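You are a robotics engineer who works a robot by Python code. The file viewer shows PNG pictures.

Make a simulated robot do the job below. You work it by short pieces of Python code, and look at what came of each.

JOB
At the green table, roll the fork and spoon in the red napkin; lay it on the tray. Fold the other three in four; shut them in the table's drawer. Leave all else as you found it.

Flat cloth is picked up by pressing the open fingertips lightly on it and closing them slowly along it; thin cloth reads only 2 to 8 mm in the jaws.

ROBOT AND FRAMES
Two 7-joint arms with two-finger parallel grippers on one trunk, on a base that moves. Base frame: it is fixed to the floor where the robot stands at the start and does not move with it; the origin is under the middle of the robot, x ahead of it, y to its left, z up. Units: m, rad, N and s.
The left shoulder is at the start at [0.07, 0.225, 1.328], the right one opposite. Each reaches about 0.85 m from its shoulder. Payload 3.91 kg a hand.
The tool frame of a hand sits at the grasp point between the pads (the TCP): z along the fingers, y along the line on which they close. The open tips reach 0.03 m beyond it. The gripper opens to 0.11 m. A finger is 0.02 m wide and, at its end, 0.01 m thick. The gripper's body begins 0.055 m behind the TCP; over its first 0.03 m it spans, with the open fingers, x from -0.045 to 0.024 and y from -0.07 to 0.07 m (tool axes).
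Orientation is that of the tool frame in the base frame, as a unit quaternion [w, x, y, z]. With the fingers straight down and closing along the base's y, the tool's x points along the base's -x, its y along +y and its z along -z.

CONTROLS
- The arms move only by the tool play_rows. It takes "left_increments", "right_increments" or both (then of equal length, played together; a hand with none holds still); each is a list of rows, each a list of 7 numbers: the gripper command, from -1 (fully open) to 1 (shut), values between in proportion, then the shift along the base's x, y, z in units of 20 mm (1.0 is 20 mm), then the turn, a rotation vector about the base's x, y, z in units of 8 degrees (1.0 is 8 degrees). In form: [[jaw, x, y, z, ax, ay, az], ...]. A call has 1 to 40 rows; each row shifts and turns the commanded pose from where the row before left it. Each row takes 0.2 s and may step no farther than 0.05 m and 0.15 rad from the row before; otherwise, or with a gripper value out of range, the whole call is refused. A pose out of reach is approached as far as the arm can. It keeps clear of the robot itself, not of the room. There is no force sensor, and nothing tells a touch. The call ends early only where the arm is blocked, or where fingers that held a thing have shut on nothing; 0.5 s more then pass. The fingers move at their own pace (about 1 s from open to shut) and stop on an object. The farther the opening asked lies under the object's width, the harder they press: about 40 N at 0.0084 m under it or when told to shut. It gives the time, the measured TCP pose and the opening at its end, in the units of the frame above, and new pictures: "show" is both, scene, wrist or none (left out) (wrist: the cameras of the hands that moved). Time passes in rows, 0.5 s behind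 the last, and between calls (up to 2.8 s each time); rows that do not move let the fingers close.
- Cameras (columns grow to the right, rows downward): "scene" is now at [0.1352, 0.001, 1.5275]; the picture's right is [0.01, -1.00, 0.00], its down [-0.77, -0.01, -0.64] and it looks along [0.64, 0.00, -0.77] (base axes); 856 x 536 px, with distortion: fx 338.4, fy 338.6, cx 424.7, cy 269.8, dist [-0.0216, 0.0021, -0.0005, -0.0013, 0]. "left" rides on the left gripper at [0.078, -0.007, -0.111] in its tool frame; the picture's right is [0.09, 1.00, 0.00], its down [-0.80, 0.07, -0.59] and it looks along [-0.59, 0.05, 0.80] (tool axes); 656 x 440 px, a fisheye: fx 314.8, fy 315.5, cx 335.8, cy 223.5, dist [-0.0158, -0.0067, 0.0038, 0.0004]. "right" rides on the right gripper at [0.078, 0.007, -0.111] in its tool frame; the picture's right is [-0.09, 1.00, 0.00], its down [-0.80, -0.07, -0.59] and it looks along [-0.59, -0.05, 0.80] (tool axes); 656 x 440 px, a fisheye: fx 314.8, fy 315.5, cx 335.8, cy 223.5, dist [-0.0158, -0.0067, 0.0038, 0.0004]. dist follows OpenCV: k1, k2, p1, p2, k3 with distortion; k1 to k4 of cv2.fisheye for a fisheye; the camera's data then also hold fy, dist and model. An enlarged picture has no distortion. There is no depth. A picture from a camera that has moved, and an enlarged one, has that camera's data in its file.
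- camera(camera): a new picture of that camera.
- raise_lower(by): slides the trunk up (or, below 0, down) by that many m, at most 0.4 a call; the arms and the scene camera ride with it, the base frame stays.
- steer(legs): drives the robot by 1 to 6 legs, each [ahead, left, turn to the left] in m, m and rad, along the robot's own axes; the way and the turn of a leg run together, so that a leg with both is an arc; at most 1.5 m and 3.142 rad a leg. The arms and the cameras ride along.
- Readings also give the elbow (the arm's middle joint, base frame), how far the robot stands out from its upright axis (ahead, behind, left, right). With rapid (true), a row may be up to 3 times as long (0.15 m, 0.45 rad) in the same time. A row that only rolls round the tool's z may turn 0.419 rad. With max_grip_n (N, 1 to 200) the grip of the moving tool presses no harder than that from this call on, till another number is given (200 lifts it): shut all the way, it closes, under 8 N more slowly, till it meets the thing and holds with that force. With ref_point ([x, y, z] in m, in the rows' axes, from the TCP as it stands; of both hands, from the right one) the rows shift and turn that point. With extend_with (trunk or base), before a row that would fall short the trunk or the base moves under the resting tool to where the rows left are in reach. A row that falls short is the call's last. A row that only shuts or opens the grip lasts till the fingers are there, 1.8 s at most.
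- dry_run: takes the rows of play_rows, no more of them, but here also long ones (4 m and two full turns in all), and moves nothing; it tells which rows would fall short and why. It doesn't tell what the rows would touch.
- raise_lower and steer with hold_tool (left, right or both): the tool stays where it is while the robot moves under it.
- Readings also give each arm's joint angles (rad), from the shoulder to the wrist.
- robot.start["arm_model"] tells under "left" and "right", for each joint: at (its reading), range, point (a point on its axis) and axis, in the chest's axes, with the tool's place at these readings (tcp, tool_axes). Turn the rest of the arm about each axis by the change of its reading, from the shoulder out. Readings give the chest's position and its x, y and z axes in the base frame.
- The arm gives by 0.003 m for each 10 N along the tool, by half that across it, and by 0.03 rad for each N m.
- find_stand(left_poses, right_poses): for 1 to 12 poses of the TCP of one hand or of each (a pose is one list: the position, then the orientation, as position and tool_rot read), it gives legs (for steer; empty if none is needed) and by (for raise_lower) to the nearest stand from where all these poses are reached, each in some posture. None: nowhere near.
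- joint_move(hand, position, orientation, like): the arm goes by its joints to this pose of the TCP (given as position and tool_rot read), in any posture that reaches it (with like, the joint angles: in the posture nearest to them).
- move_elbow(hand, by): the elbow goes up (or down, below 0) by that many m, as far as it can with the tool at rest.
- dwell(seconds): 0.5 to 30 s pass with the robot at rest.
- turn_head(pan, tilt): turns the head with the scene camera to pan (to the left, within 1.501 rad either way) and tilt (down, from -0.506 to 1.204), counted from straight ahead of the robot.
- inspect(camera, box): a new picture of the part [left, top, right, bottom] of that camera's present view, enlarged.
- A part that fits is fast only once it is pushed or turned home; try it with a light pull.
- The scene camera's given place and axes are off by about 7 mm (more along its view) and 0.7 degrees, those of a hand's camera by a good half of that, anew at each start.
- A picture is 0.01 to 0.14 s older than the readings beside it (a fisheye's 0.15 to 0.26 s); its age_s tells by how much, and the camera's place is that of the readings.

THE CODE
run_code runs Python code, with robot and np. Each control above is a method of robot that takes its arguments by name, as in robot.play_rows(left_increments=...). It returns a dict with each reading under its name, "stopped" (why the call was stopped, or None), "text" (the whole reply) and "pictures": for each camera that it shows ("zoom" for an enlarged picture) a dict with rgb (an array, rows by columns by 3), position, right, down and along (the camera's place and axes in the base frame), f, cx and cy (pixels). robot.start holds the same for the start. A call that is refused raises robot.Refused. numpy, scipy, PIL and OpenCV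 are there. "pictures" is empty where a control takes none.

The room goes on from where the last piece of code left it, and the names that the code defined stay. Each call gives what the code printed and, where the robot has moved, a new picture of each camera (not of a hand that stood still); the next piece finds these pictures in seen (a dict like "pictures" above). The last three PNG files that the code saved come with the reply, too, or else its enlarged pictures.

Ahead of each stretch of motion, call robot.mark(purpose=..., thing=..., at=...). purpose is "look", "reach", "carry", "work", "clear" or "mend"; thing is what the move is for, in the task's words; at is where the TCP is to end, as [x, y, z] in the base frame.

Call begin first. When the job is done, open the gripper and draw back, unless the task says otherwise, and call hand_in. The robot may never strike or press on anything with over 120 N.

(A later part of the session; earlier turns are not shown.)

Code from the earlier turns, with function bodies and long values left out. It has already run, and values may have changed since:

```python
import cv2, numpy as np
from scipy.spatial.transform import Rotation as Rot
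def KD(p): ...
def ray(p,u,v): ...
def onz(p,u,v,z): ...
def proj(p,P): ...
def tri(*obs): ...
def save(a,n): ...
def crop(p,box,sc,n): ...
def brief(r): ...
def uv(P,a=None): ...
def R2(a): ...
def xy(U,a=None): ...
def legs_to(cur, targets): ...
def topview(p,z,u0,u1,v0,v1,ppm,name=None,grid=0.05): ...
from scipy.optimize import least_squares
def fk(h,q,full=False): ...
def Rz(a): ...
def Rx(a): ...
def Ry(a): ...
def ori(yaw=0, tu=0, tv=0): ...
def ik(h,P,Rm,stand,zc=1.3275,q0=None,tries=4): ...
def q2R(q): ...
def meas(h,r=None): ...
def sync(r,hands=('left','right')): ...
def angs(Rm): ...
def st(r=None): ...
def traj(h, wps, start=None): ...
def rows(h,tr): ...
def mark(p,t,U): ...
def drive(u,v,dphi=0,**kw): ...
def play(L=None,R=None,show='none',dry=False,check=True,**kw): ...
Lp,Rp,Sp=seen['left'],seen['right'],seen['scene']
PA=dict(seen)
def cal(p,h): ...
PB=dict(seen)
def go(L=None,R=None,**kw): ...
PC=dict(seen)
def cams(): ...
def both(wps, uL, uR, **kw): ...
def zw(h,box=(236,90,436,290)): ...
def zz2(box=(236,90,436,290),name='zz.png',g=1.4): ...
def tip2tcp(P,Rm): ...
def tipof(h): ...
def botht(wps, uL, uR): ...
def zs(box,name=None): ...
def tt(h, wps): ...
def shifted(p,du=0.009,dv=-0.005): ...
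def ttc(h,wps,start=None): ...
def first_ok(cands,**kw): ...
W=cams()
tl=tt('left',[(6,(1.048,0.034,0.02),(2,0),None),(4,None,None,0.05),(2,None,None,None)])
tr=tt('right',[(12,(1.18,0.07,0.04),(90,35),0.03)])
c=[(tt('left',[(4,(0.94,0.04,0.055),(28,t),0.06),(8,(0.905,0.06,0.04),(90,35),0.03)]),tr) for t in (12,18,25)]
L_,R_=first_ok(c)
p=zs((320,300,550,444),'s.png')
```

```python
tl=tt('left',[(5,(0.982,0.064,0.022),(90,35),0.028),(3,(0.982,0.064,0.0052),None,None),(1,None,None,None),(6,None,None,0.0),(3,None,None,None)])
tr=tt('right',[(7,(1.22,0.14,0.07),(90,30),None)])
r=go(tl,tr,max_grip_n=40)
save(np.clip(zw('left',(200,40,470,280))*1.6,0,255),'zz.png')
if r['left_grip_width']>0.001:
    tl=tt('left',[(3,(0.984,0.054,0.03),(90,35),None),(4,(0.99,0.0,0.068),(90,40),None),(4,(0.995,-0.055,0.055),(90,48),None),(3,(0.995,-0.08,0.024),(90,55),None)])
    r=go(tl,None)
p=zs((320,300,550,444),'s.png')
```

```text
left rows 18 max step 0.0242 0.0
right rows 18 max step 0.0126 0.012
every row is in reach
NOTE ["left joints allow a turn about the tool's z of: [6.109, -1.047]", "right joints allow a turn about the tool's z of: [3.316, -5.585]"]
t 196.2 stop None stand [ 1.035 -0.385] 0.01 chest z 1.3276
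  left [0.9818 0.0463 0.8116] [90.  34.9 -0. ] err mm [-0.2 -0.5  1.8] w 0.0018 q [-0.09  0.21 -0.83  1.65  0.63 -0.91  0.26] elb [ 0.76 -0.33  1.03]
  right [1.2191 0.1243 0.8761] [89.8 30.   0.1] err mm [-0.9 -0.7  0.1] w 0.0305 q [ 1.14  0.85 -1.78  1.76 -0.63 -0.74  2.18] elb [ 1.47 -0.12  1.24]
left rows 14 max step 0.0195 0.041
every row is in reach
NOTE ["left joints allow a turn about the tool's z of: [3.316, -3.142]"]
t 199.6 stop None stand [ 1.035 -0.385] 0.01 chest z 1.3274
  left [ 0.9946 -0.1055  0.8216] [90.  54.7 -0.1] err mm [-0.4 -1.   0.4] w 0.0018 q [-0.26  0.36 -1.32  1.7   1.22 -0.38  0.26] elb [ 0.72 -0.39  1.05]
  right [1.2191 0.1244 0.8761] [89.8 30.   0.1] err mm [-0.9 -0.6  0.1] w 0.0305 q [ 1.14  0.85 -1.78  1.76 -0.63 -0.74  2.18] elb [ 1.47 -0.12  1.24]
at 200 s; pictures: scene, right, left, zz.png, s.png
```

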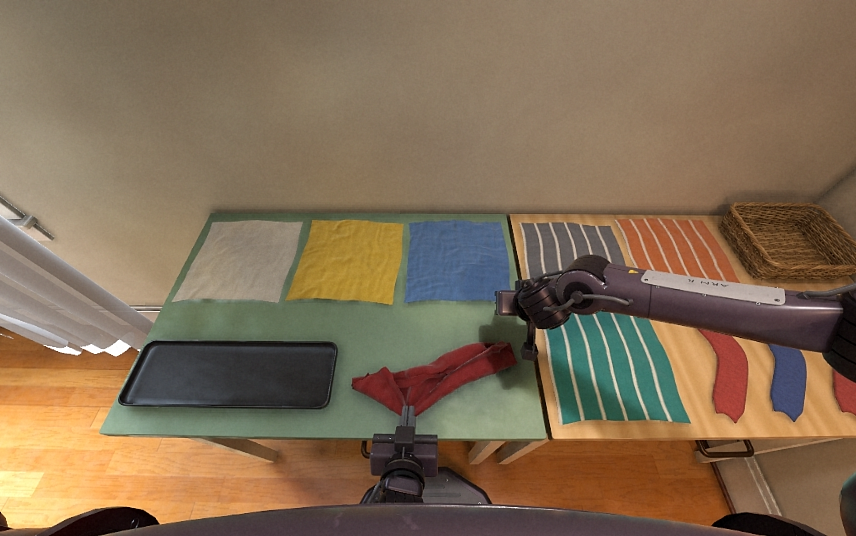

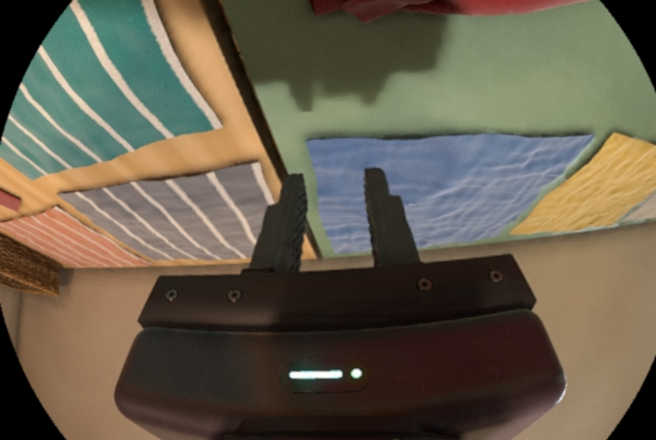

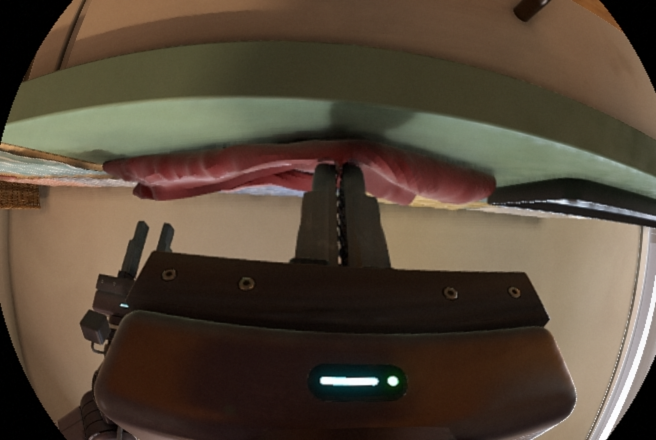

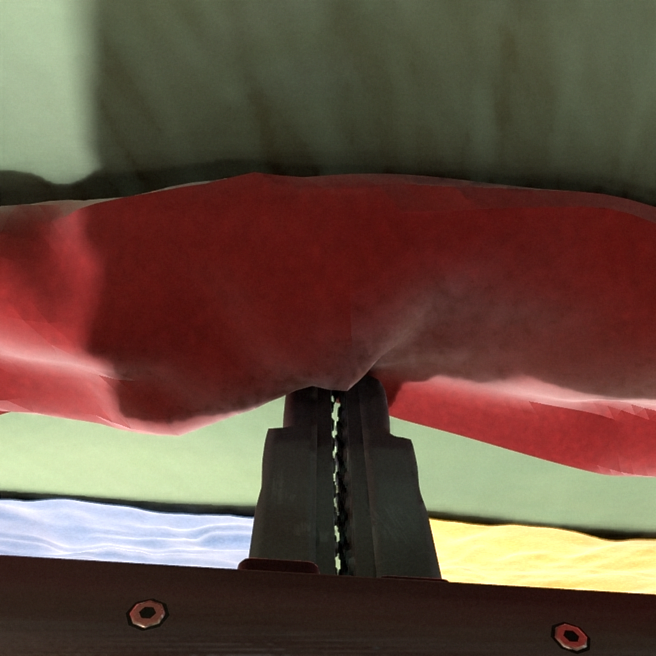

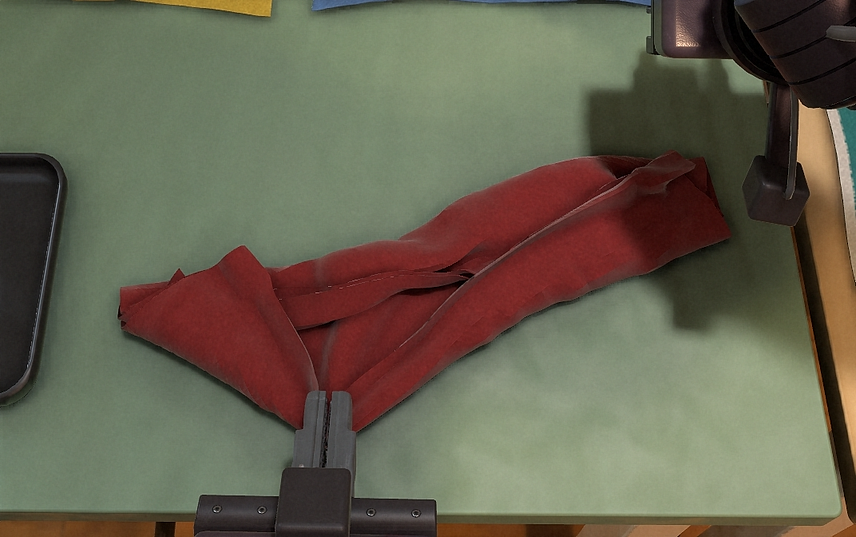

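```python
a=zs((345,345,445,420));b=zs((425,325,525,400))
save(np.clip(np.vstack([a['rgb'],b['rgb']]).astype(float)*1.6,0,255),'s.png')
save(np.clip(topview(shifted(p),0.79,0.82,1.28,-0.12,0.1,2600,None,0.02)*1.5,0,255),'t.png')
save(np.clip(robot.inspect(camera='left',box=[90,100,510,240])['pictures']['zoom']['rgb']*1.5,0,255),'zz.png')
```

```text
at 200 s; pictures: s.png, t.png, zz.png
```

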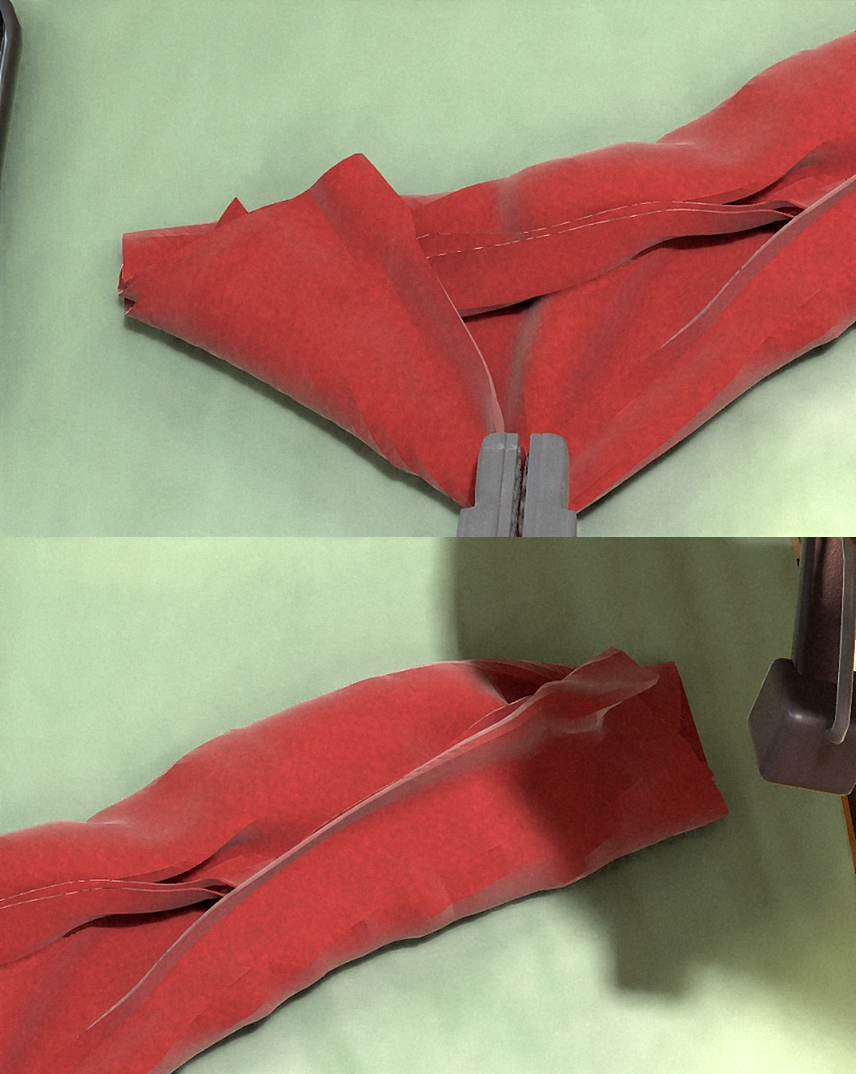

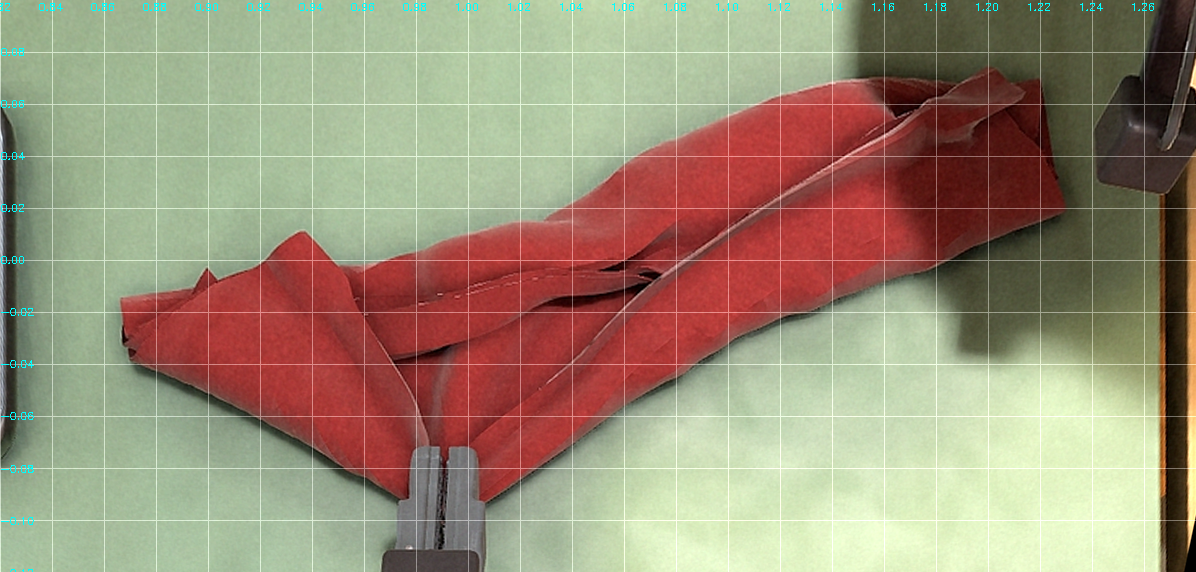

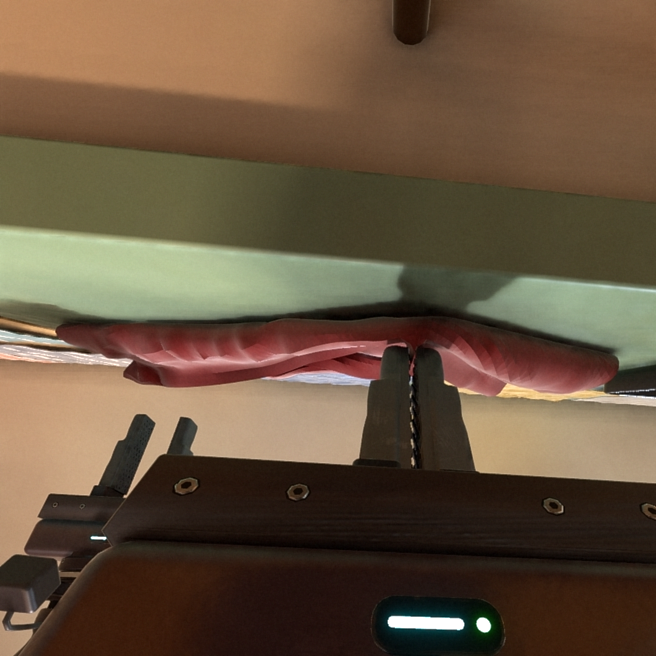

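```python
mark('mend','outer edge of the red napkin roll',(1.19,0.055,0.83))
c=[(None,tt('right',[(10,(1.195,0.06,0.05),(y,t),0.036)])) for y,t in ((30,0),(30,10))]
L_,R_=first_ok(c);r=play(L_,R_)
PD=dict(seen)
zr=robot.inspect(camera='right',box=[200,20,470,280])['pictures']['zoom'];save(np.clip(zr['rgb']*1.6,0,255),'zz.png')
Wr=cams()['right']
save(np.clip(topview(Wr,0.80,1.1,1.26,-0.02,0.12,4000,None,0.01)*1.5,0,255),'t.png')
```

```text
right rows 10 max step 0.0071 0.116
right hand would fall short: row 9, 10 (row 9: joint 5, 7 at its end (1 is at the shoulder); short by 0.007 m and 0.105 rad; another posture of the arm reaches the last pose; with extend_with the robot looks for a place from which the rows are in reach)
right rows 10 max step 0.0076 0.11
every row is in reach
NOTE ["right joints allow a turn about the tool's z of: [0.0, -6.283]"]
t 202.7 stop None stand [ 1.035 -0.385] 0.01 chest z 1.3267
  left [ 0.9943 -0.1053  0.8219] [90.  54.6 -0. ] err mm [-0.7 -0.7  0.7] w 0.0018 q [-0.26  0.36 -1.32  1.7   1.22 -0.38  0.25] elb [ 0.72 -0.39  1.05]
  right [1.1938 0.0544 0.8589] [29.7 10.1  0.3] err mm [-1.2 -0.4 -0.6] w 0.0365 q [ 0.29  0.46 -0.5   1.65 -1.46 -1.11  3.02] elb [ 1.38 -0.22  1.07]
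at 203 s; pictures: scene, right, zz.png, t.png
```

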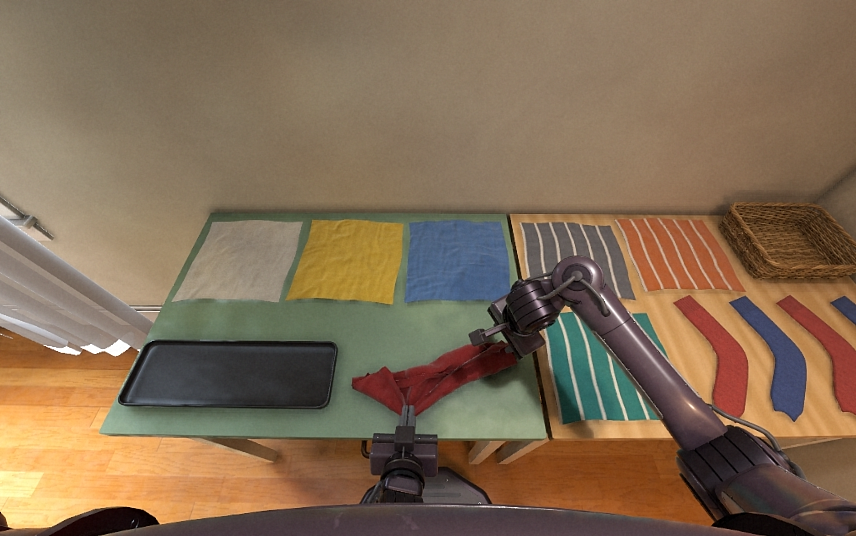

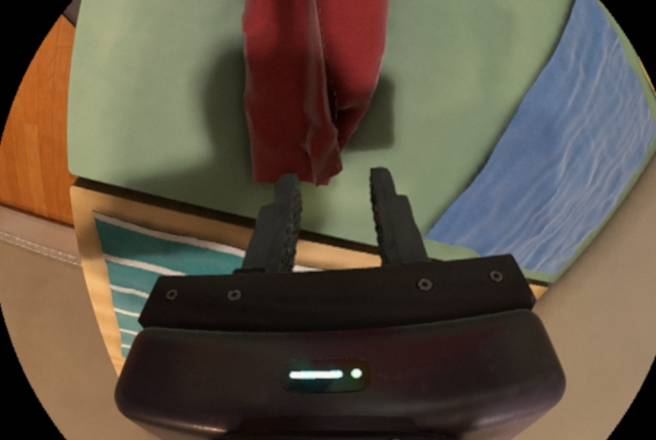

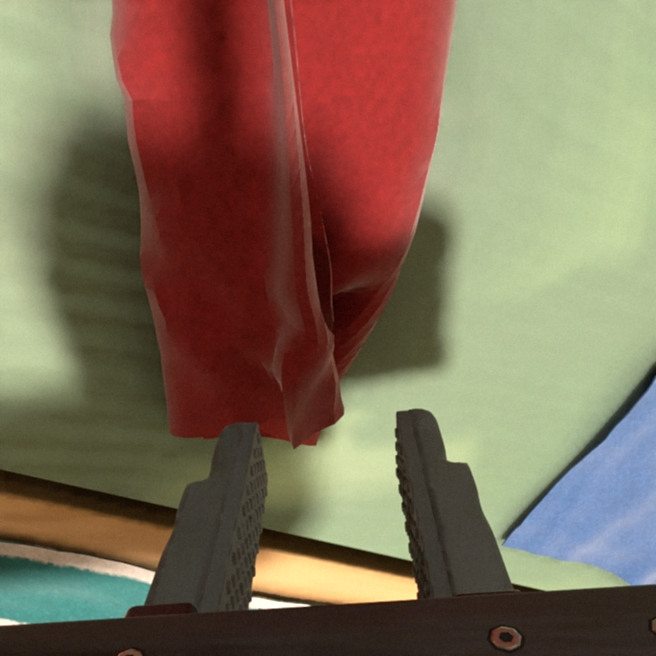

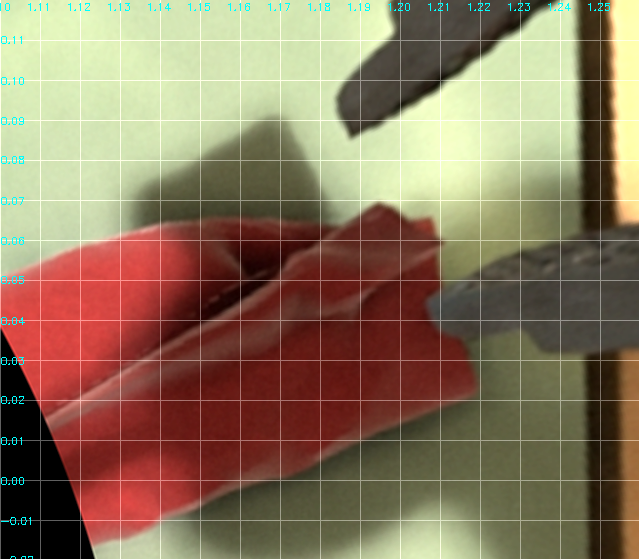

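```python
def adj(p,x):
    p=dict(p);Rc=np.stack([p['right'],p['down'],p['along']],1)
    p['position']=np.array(p['position'])+Rc@x[:3];Rn=Rc@Rot.from_rotvec(x[3:6]).as_matrix()
    p['right'],p['down'],p['along']=Rn[:,0],Rn[:,1],Rn[:,2];return p
OBS=[('right',Rp,dict(rNL=(491,61),rNR=(38,48),rFL=(418,256),rFR=(71,209),bNR=(89,256))),
('right',PA['right'],dict(rNL=(601,33),yNL=(47,252),wNR=(61,268))),
('right',PB['right'],dict(rNL=(585,279))),
('right',PC['right'],dict(bNR=(174,78),rFR=(285,47),rNR=(578,59),tNR=(606,33))),
('right',PD['right'],dict(tNR=(68,172),bNR=(425,236))),
('left',Lp,dict(rNL=(61,124),wNL=(608,234))),('left',PA['left'],dict(wNL=(427,5))),
('left',PB['left'],dict(rFL=(195,208),rNL=(62,249),bNL=(513,271))),('left',PC['left'],dict(yNR=(565,93),bNL=(556,133))),
('scene',Sp,dict(rNL=(435,378),rNR=(631,405),rFL=(444,294),rFR=(620,316),bNR=(614,287),wNL=(273,245),yNL=(383,255),wNR=(376,258))),
('scene',PB['scene'],dict(rNL=(334,419),rNR=(532,420),rFL=(348,329),wNL=(172,302),yNL=(285,299),yNR=(394,305),bNL=(405,302),tNR=(549,439))),
('scene',PD['scene'],dict(wNL=(172,302),yNL=(285,299),yNR=(394,305),bNL=(405,302),tNR=(549,439)))]
names=sorted({n for _,_,o in OBS for n in o})
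zf={n:0.781 for n in names};zf.update(rNL=0.784,rNR=0.785,tNR=0.779)
X0={}
for c,p_,o in OBS:
    for n,(u,v) in o.items(): X0.setdefault(n,onz(p_,u,v,zf[n])[:2])
def tipobs(h,p_,P,Rm,w,pix):
    return [xy(P+Rm@np.array([0.01,y,0.03])) for y in (-w/2,w/2)],pix
TO={'left':(PA['left'],*tipobs('left',None,np.array([0.4843,0.1256,0.8504]),ori(-0.2),0.045,[(293,161.5),(384,169.5)])),
    'right':(PA['right'],*tipobs('right',None,np.array([0.7448,0.1004,0.8502]),ori(-179.9,-0.2),0.045,[(289.3,175.7),(379,167.3)]))}
CI={'left':0,'right':1,'scene':2}
def res(x):
    out=[]
    for c,p_,o in OBS:
        q=adj(p_,x[6*CI[c]:6*CI[c]+6])
        for n,px in o.items():
            i=18+2*names.index(n);out+=list((proj(q,[x[i],x[i+1],zf[n]])[0]-px)/1.5)
    for h,(p_,pts,pix) in TO.items():
        out+=list(((proj(adj(p_,x[6*CI[h]:6*CI[h]+6]),pts)-np.array(pix))/0.8).ravel())
    out+=list(x[:18]/np.array(([0.003]*3+[0.007]*3)*2+[0.005,0.005,0.008]+[0.01]*3))
    return np.array(out)
s=least_squares(res,np.r_[np.zeros(18),np.concatenate([X0[n] for n in names])],loss='soft_l1')
XC={c:s.x[6*i:6*i+6] for c,i in CI.items()};print(XC,np.sqrt(np.mean(s.fun**2)));print(s.fun[:-18].round(1))
for i,n in enumerate(names): print(n,uv(s.x[18+2*i:20+2*i]).round(4))
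def cal(p,h): return adj(p,XC[h])
def shifted(p): return adj(p,XC['scene'])
zr2=cal(zr,'right');ps=shifted(b)
for nm,a1,a2 in (('corner',(297,448),(658,684-537)),('lip',(343,412),(612,650-537))):
    X,e=tri((zr2,*a1),(ps,*a2));print(nm,uv(X),e)
```

```text
{'left': array([-0.0016,  0.0001, -0.0034, -0.0032,  0.0051,  0.0021]), 'right': array([ 0.002 , -0.0019, -0.0072,  0.0016, -0.0072, -0.0037]), 'scene': array([-0.0007, -0.0006,  0.0102,  0.0088, -0.0101, -0.0091])} 32.669432800934814
[   0.6    1.8    0.6   -0.8   -0.3    3.    -0.5   -0.     0.4    0.2    0.1    0.4  119.     0.3    1.2   -0.     6.4  -10.4   -0.9    0.9   -0.3
    0.    -0.4   -0.4   -1.   -19.1    0.4 -295.7  -77.2  -63.7   -0.1    2.3    0.4   -0.1    0.6    0.1   -0.4   -0.3    0.5    1.1  -63.     1.4
    0.1    0.5   46.4    0.6   -1.2    0.8   -0.     0.4    1.     0.8   -0.9    1.6   -0.8    1.7    0.2    1.7    0.4   -1.5   13.5  -50.1   -0.6
    0.5   -0.2   -0.7    0.2    1.4   -0.1    1.     1.2   -2.2   -0.8    0.5   -4.1  -15.9    5.5   -1.3    0.2    1.     1.1   -2.2   -1.     0.3
   -4.3  -16.     4.9   -1.8    1.1   -0.2   -3.    -1.5    1.2   -0.5   -3.4    1.5]
bNL [0.9522 0.2576]
bNR [1.239 0.181]
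rFL [0.8424 0.1035]
rFR [1.2439 0.1066]
rNL [ 0.8422 -0.0941]
rNR [ 1.2439 -0.085 ]
tNR [ 1.2914 -0.117 ]
wNL [0.3856 0.1685]
wNR [0.6547 0.4401]
yNL [0.671  0.1977]
yNR [0.9427 0.1746]
corner [1.2099 0.0615 0.8047] [0.0016, 0.0016]
lip [1.2    0.078  0.7895] [0.003, 0.003]
at 203 s; pictures: none, as the robot has not moved
```

```python
PD=dict(seen)
OBS=[('right',Rp,dict(rNL=(491,61),rNR=(38,48),rFL=(418,256),rFR=(71,209),bNR=(89,256))),
('right',PA['right'],dict(rNL=(601,33))),
('right',PC['right'],dict(bNR=(174,78),rFR=(285,47),rNR=(578,59),tNR=(606,33))),
('right',PD['right'],dict(tNR=(68,172),bNR=(425,236))),
('left',Lp,dict(rNL=(61,124),wNL=(608,234))),('left',PA['left'],dict(wNL=(427,5))),
('left',PB['left'],dict(rFL=(195,208),rNL=(62,249))),('left',PC['left'],dict(yNR=(565,93),bNL=(556,133))),
('scene',Sp,dict(rNL=(435,378),rNR=(631,405),rFL=(444,294),rFR=(620,316),bNR=(614,287),wNL=(273,245))),
('scene',PB['scene'],dict(rNL=(334,419),rNR=(532,420),rFL=(348,329),wNL=(172,302),yNR=(394,305),bNL=(405,302),tNR=(549,439)))]
names=sorted({n for _,_,o in OBS for n in o})
X0={}
for c,p_,o in OBS:
    for n,(u,v) in o.items(): X0.setdefault(n,onz(p_,u,v,zf[n])[:2])
s=least_squares(res,np.r_[np.zeros(18),np.concatenate([X0[n] for n in names])],loss='soft_l1')
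XC={c:s.x[6*i:6*i+6] for c,i in CI.items()};print(XC,np.sqrt(np.mean(s.fun**2)));print(s.fun[:-18].round(1))
for i,n in enumerate(names): print(n,uv(s.x[18+2*i:20+2*i]).round(4))
zr2=cal(zr,'right');ps=shifted(b)
for nm,a1,a2 in (('corner',(297,448),(658,684-537)),('lip',(343,412),(612,650-537)),('nearcorner',(170,435),(727,815-537)),('crinkle',(275,368),(600,722-537))):
    X,e=tri((zr2,*a1),(ps,*a2));print(nm,uv(X),e)
```

```text
{'left': array([-0.0012, -0.0004, -0.0019, -0.0032,  0.0011, -0.0029]), 'right': array([ 0.0012, -0.0018, -0.007 , -0.0004, -0.0037,  0.004 ]), 'scene': array([-0.0027, -0.0012,  0.0137,  0.0011, -0.0096, -0.0076])} 0.805668755580444
[ 0.6 -0.3 -0.1 -1.4 -0.1  1.6 -1.   0.6 -0.3  0.4 -0.1 -0.3 -0.1  0.1  0.1  0.2 -0.1  0.1  1.7  0.6  0.8  1.5 -0.1 -0.3 -0.2  0.5  1.5  0.5  0.
  0.3 -1.1 -0.1 -0.   0.3 -0.1  0.1  0.3  0.1 -0.8 -0.1  0.4 -0.6  1.5 -0.5 -0.1  0.2  0.3  0.5  0.1  0.7 -0.3 -0.2  0.1 -1.5  0.5  0.4 -0.2  0.2
 -0.5 -0.2  0.   1.1 -1.   0.   1.7  0.1 -1.4 -0.7  1.2 -1.2 -3.3  0.1]
bNL [0.9714 0.1748]
bNR [1.2395 0.1791]
rFL [0.8425 0.1024]
rFR [1.2433 0.1058]
rNL [ 0.8415 -0.0955]
rNR [ 1.2421 -0.0868]
tNR [ 1.268  -0.1249]
wNL [0.3865 0.1668]
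yNR [0.9425 0.1714]
corner [1.2065 0.0572 0.8094] [0.0012, 0.0012]
lip [1.196  0.0721 0.7972] [0.0001, 0.0001]
nearcorner [1.2276 0.0225 0.7887] [0.0004, 0.0004]
crinkle [1.1875 0.0447 0.8029] [0.0013, 0.0013]
at 203 s; pictures: none, as the robot has not moved
```

```python
c=[(None,tt('right',[(5,(1.191,0.059,0.0135),(y,t),0.04),(1,None,None,None),(7,None,None,0.0),(3,None,None,None)])) for y,t in ((33,2),(38,4),(42,6))]
L_,R_=first_ok(c);r=play(L_,R_,max_grip_n=40)
save(np.clip(zw('right',(200,20,470,280))*1.6,0,255),'zz.png')
```

```text
right rows 16 max step 0.0123 0.03
every row is in reach
NOTE ["right joints allow a turn about the tool's z of: [0.0, -6.283]"]
t 207.4 stop None stand [ 1.035 -0.385] 0.01 chest z 1.3273
  left [ 0.9941 -0.1054  0.8219] [90.  54.6 -0. ] err mm [-0.9 -0.8  0.7] w 0.0018 q [-0.26  0.36 -1.32  1.7   1.22 -0.38  0.25] elb [ 0.72 -0.39  1.05]
  right [1.19   0.0582 0.8244] [33.   1.8  0.1] err mm [-1.   0.2  0.9] w 0.0022 q [ 0.45  0.45 -0.68  1.42 -1.45 -0.97  2.99] elb [ 1.38 -0.18  1.09]
at 207 s; pictures: scene, right, zz.png
```

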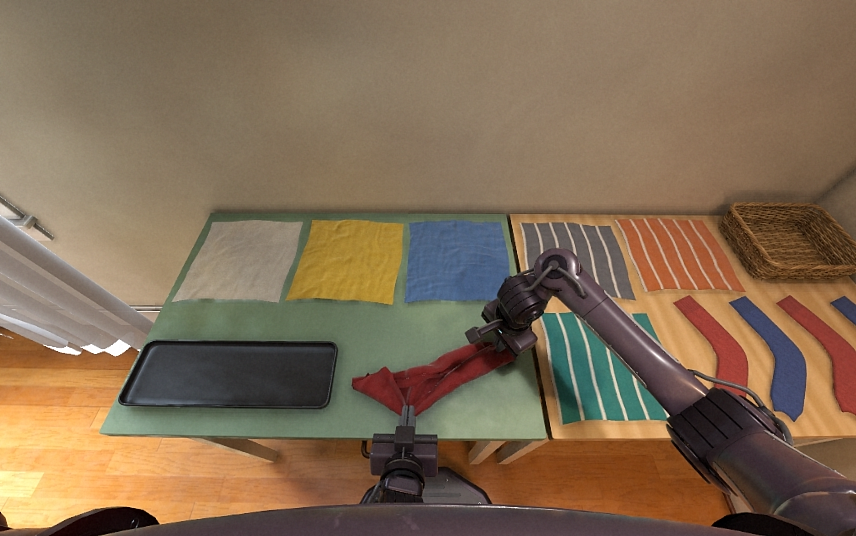

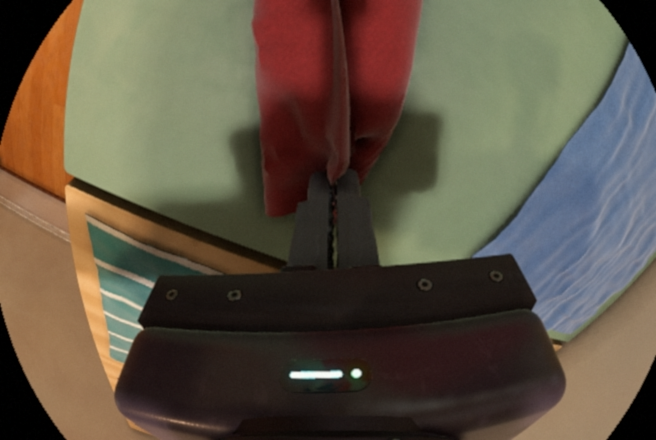

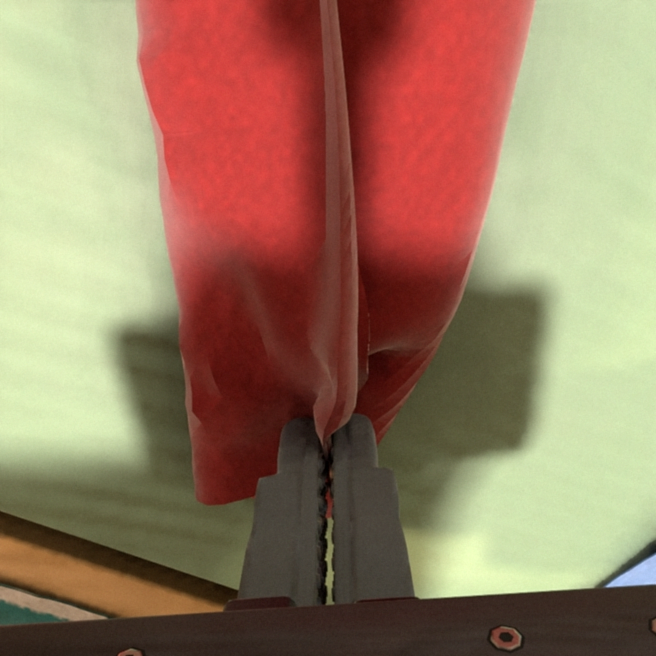

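```python
c=[(tt('left',[(11,(0.992,-0.088,0.026),(90,55),None)]),tt('right',[(3,(1.197,0.045,0.045),(y,8),None),(4,(1.218,-0.01,0.062),(y,18),None),(4,(1.228,-0.062,0.03),(y,28),None)])) for y in (33,40,50)]
L_,R_=first_ok(c);r=play(L_,R_)
p=zs((320,300,550,444),'s.png')
save(np.clip(topview(shifted(p),0.79,0.82,1.28,-0.12,0.1,2600,None,0.02)*1.5,0,255),'t.png')
```

```text
left rows 11 max step 0.0008 0.0
right rows 11 max step 0.0195 0.044
right hand would fall short: row 2 (row 2: joint 5, 7 at its end (1 is at the shoulder); short by 0.014 m and 0.035 rad; another posture of the arm reaches the last pose; with extend_with the robot looks for a place from which the rows are in reach)
left rows 11 max step 0.0008 0.0
right rows 11 max step 0.0195 0.054
every row is in reach
NOTE ["left joints allow a turn about the tool's z of: [3.316, -3.142]", "right joints allow a turn about the tool's z of: [2.269, -6.109]"]
t 210.1 stop None stand [ 1.035 -0.385] 0.01 chest z 1.3277
  left [ 0.9918 -0.1142  0.824 ] [90.  54.6 -0.1] err mm [-0.2 -1.6  0.8] w 0.0018 q [-0.27  0.37 -1.33  1.71  1.24 -0.37  0.25] elb [ 0.72 -0.39  1.05]
  right [ 1.2272 -0.0764  0.8372] [40.2 27.6  0.1] err mm [-0.8 -0.3  0.7] w 0.0022 q [ 0.03  1.09 -1.2   2.14  0.21 -1.    2.1 ] elb [ 1.52 -0.3   1.17]
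at 210 s; pictures: scene, right, left, s.png, t.png
```

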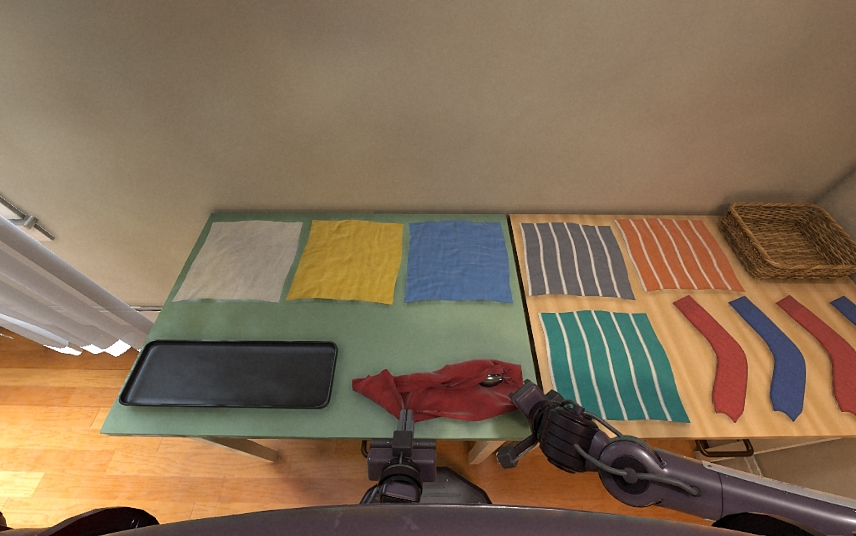

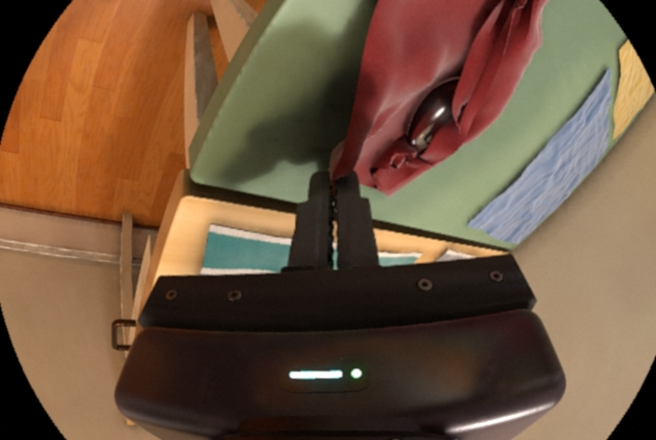

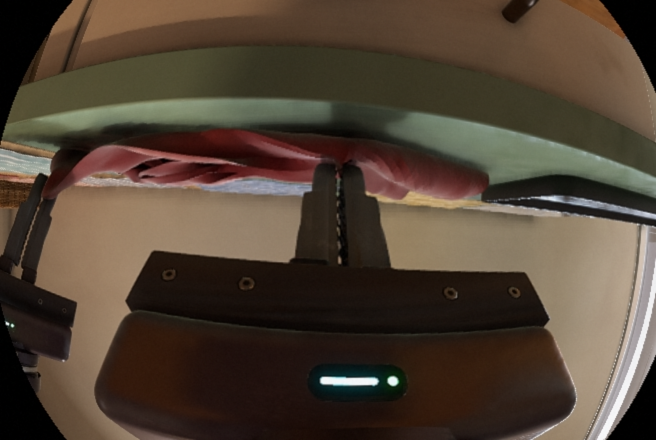

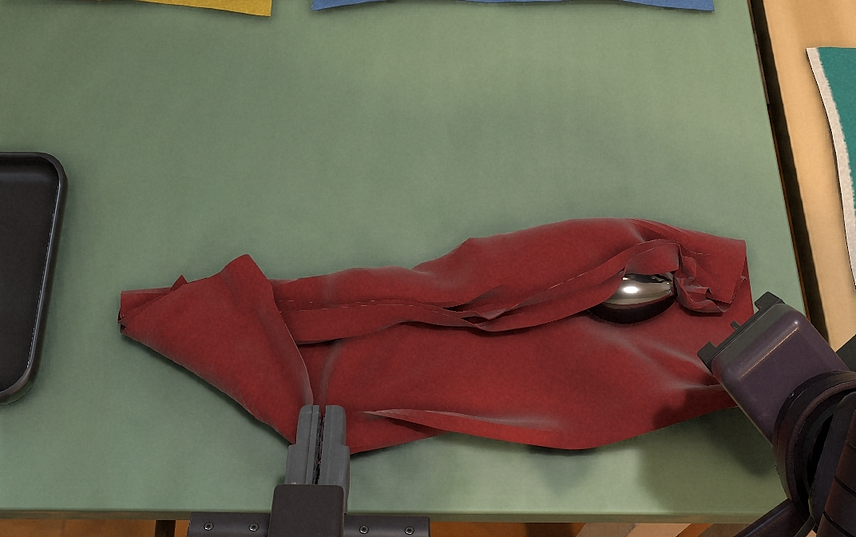

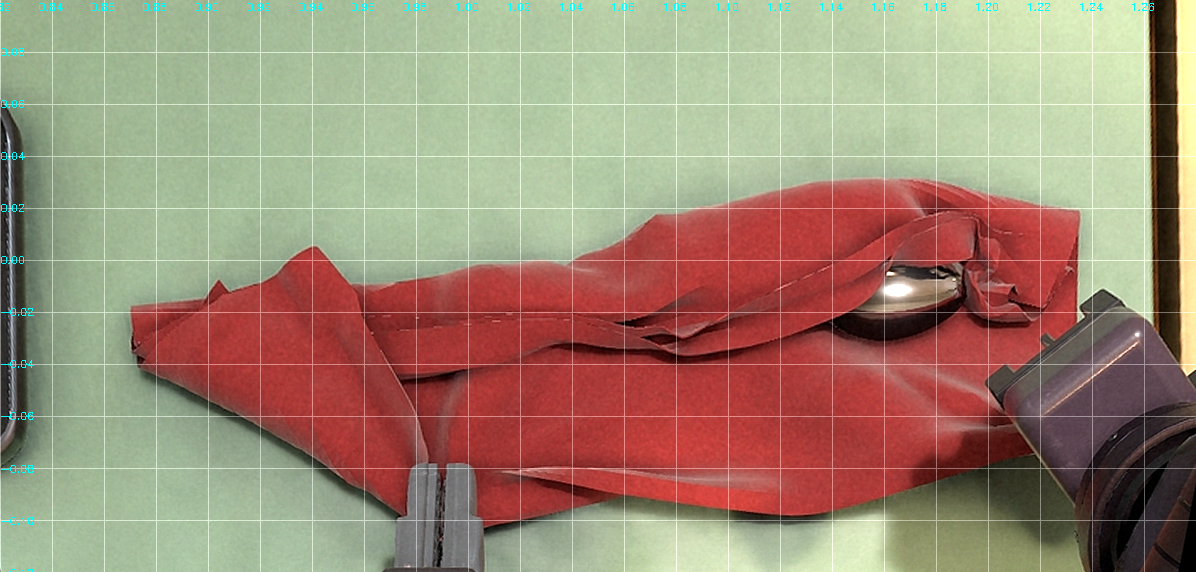

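```python
zl=robot.inspect(camera='left',box=[330,130,500,230])['pictures']['zoom'];save(np.clip(zl['rgb']*1.6,0,255),'zz.png')
a=zs((340,355,420,405));save(np.clip(a['rgb']*1.6,0,255),'s.png')
```

```text
at 210 s; pictures: zz.png, s.png
```

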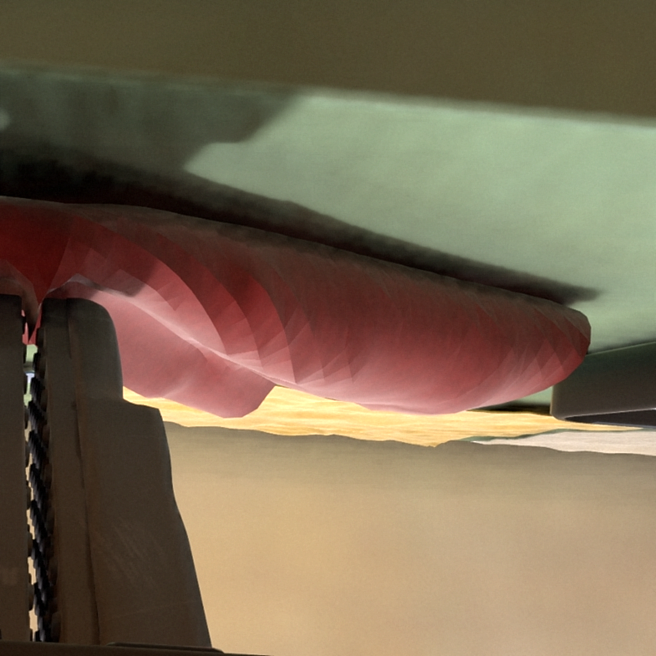

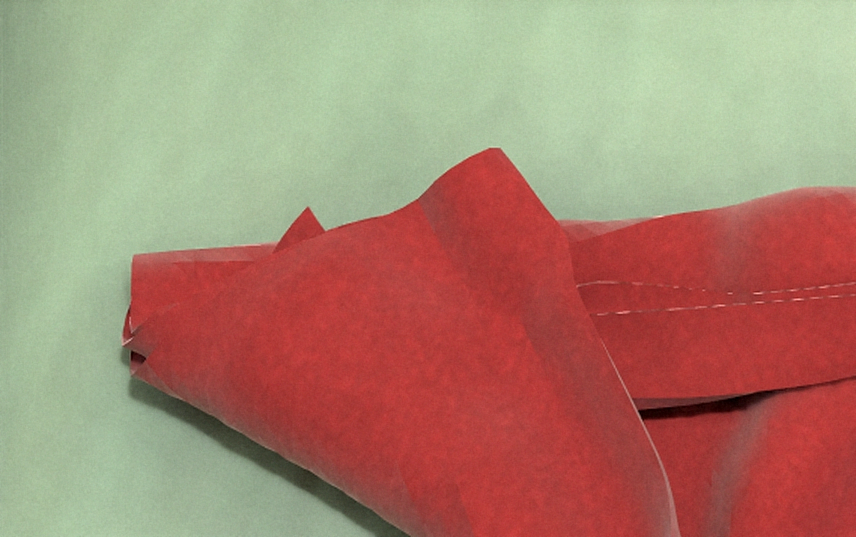

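```python
zl2=cal(zl,'left');ps=shifted(a)
for nm,a1,a2 in (('corner',(236,417),(496,148)),('notch',(275,385),(420,200)),('end',(590,335),(128,345))):
    X,e=tri((zl2,*a1),(ps,*a2));print(nm,uv(X),e)
```

```text
corner [ 0.9403 -0.0012  0.8065] [0.0031, 0.0031]
notch [ 0.9292 -0.0084  0.799 ] [0.0011, 0.0011]
end [ 0.8713 -0.0342  0.7859] [0.0004, 0.0004]
at 210 s; pictures: none, as the robot has not moved
```

```python
mark('mend','left corner of the red napkin',(0.937,-0.012,0.825))
c=[(tt('left',[(2,(0.992,-0.09,0.014),(90,55),None),(2,None,None,0.02),(2,None,None,None),(3,(0.99,-0.10,0.045),(90,42),None),(6,(0.96,-0.05,0.06),(48,t),0.04),(6,(0.937,-0.012,0.048),(5,0),None)]),None) for t in (22,28)]
L_,R_=first_ok(c);r=play(L_,R_)
zl=robot.inspect(camera='left',box=[200,0,470,260])['pictures']['zoom'];save(np.clip(zl['rgb']*1.6,0,255),'zz.png')
a=zs((340,345,440,420));save(np.clip(a['rgb']*1.6,0,255),'s.png')
```

```text
left rows 21 max step 0.0163 0.14
every row is in reach
NOTE ["left joints allow a turn about the tool's z of: [2.618, -0.873]"]
t 215.5 stop None stand [ 1.035 -0.385] 0.01 chest z 1.3268
  left [ 0.9368 -0.013   0.8587] [ 5.1 -0.6  0.2] err mm [-0.2 -1.   0.7] w 0.0405 q [-0.14  0.1  -0.48  1.86  0.23 -1.7  -1.24] elb [ 0.79 -0.34  1.03]
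  right [ 1.2267 -0.075   0.8373] [40.1 28.   0. ] err mm [-1.3  1.   0.8] w 0.0022 q [ 0.04  1.09 -1.21  2.14  0.24 -1.    2.08] elb [ 1.52 -0.3   1.17]
at 215 s; pictures: scene, left, zz.png, s.png
```

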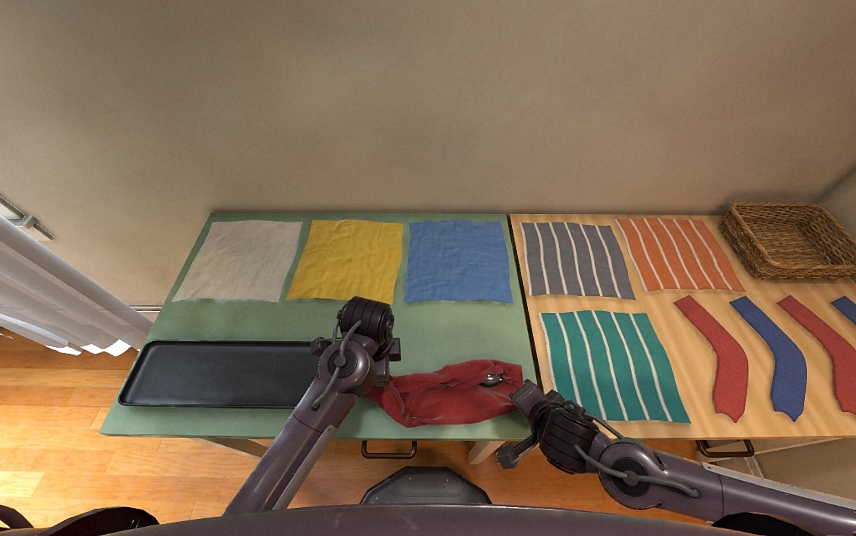

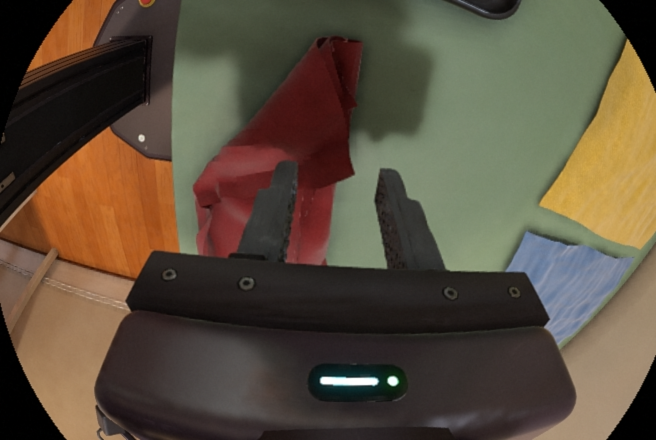

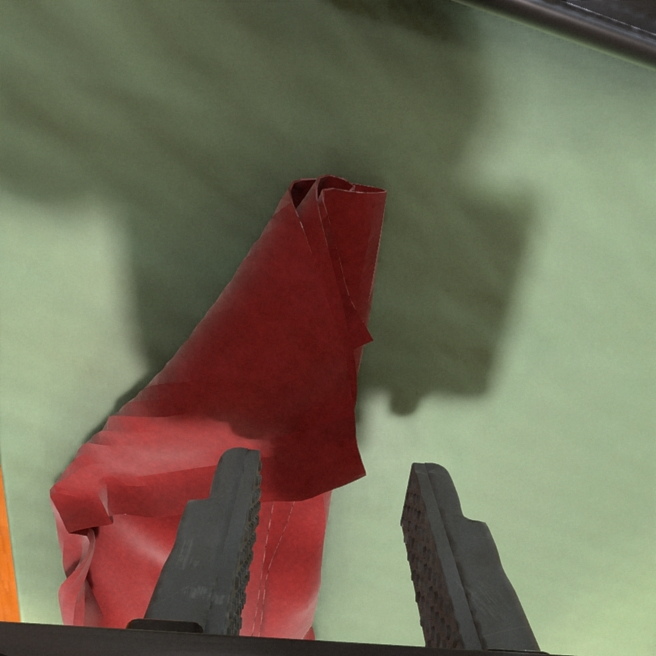

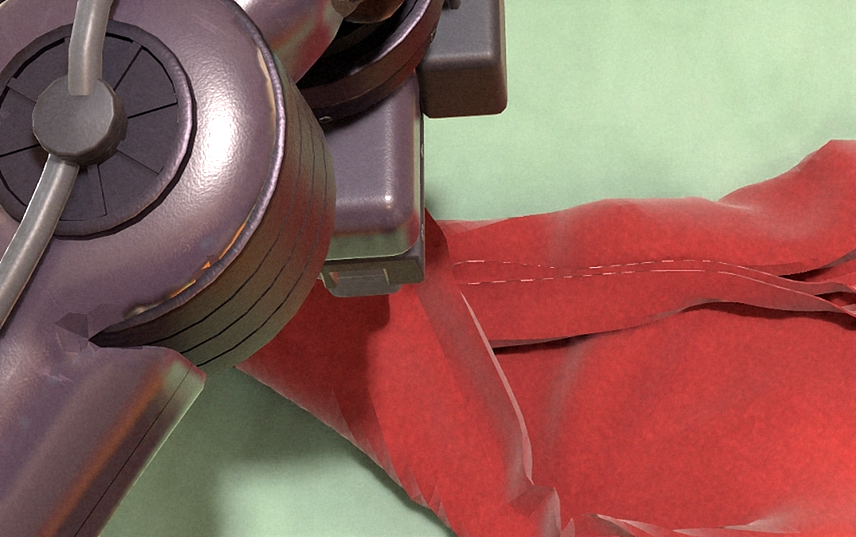

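```python
zl2=cal(zl,'left')
for z in (0.795,0.80,0.805): print(uv(onz(zl2,366,476,z)),uv(onz(zl2,270,502,z)))
Cn=uv(onz(zl2,366,476,0.802))
tl=tt('left',[(4,(Cn[0]-0.004,Cn[1]-0.012,0.012),(5,0),0.038),(1,None,None,None),(7,None,None,0.0),(3,None,None,None)])
r=go(tl,None,max_grip_n=40)
save(np.clip(zw('left',(200,0,470,260))*1.6,0,255),'zz.png')
```

```text
[0.9481 0.0005 0.795 ] [ 0.9645 -0.0311  0.795 ]
[ 0.9456 -0.0003  0.8   ] [ 0.9616 -0.0309  0.8   ]
[ 0.9431 -0.001   0.805 ] [ 0.9586 -0.0308  0.805 ]
left rows 15 max step 0.0148 0.0
every row is in reach
NOTE ["left joints allow a turn about the tool's z of: [2.967, -5.236]"]
t 224.3 stop None stand [ 1.035 -0.385] 0.01 chest z 1.3268
  left [ 0.9402 -0.0136  0.8229] [ 4.9 -0.3  0.2] err mm [-0.4 -1.   0.9] w 0.002 q [-0.15  0.08 -0.47  1.76  0.22 -1.59 -1.24] elb [ 0.79 -0.34  1.03]
  right [ 1.2267 -0.0755  0.8375] [40. 28.  0.] err mm [-1.3  0.5  1. ] w 0.0022 q [ 0.04  1.09 -1.21  2.14  0.24 -1.    2.08] elb [ 1.52 -0.3   1.17]
at 225 s; pictures: scene, left, zz.png
```

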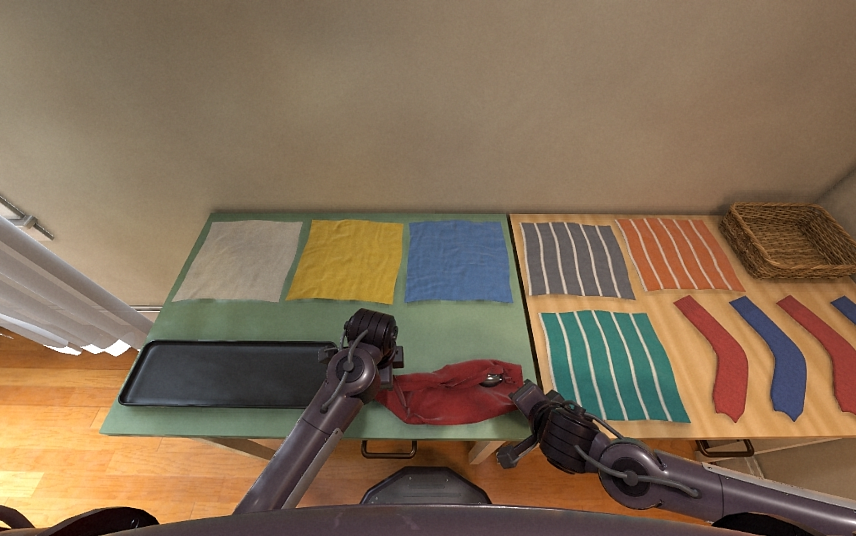

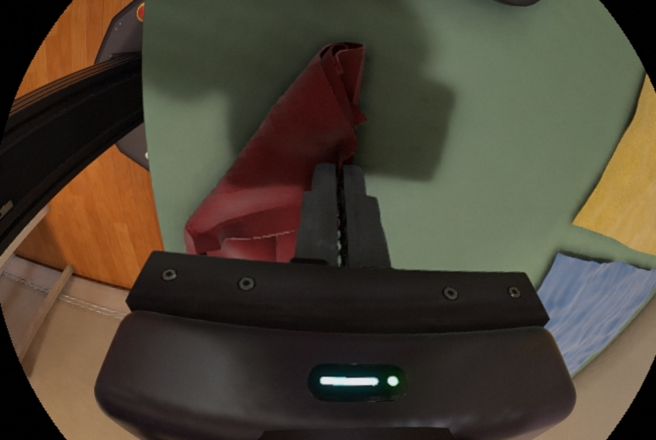

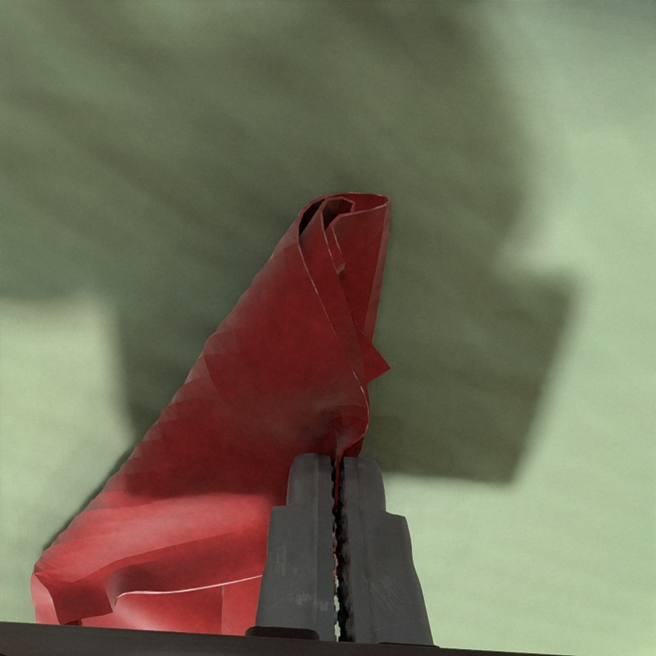

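```python
mark('mend','unroll the red napkin',(0.87,0.0,0.94))
c=[(tt('left',[(3,(0.925,-0.028,0.04),(5,12),None),(5,(0.875,-0.04,0.07),(5,28),None),(7,(0.868,0.005,0.14),(5,t),None)]),
    tt('right',[(3,(1.225,-0.055,0.045),(40,28),None),(5,(1.222,-0.03,0.075),(40,30),None),(7,(1.222,0.015,0.14),(40,t),None)])) for t in (40,50)]
L_,R_=first_ok(c);r=play(L_,R_)
p=zs((320,280,550,424),'s.png')
```

```text
left rows 15 max step 0.0156 0.07
right rows 15 max step 0.0121 0.025
every row is in reach
NOTE ["left joints allow a turn about the tool's z of: [4.538, -1.92]", "right joints allow a turn about the tool's z of: [2.443, -6.283]"]
t 228.8 stop None stand [ 1.035 -0.385] 0.01 chest z 1.3272
  left [ 0.8679 -0.0159  0.9435] [ 5.2 39.8  0.3] err mm [-0.1 -1.6  0.5] w 0.002 q [-0.38  0.68 -0.69  2.31  0.7  -1.03 -1.23] elb [ 0.63 -0.39  1.1 ]
  right [ 1.2207 -0.0043  0.9442] [39.9 39.7  0.2] err mm [-1.3 -0.   1.2] w 0.0022 q [ 0.13  1.16 -1.09  2.33  0.26 -1.09  2.04] elb [ 1.53 -0.28  1.19]
at 229 s; pictures: scene, right, left, s.png
```

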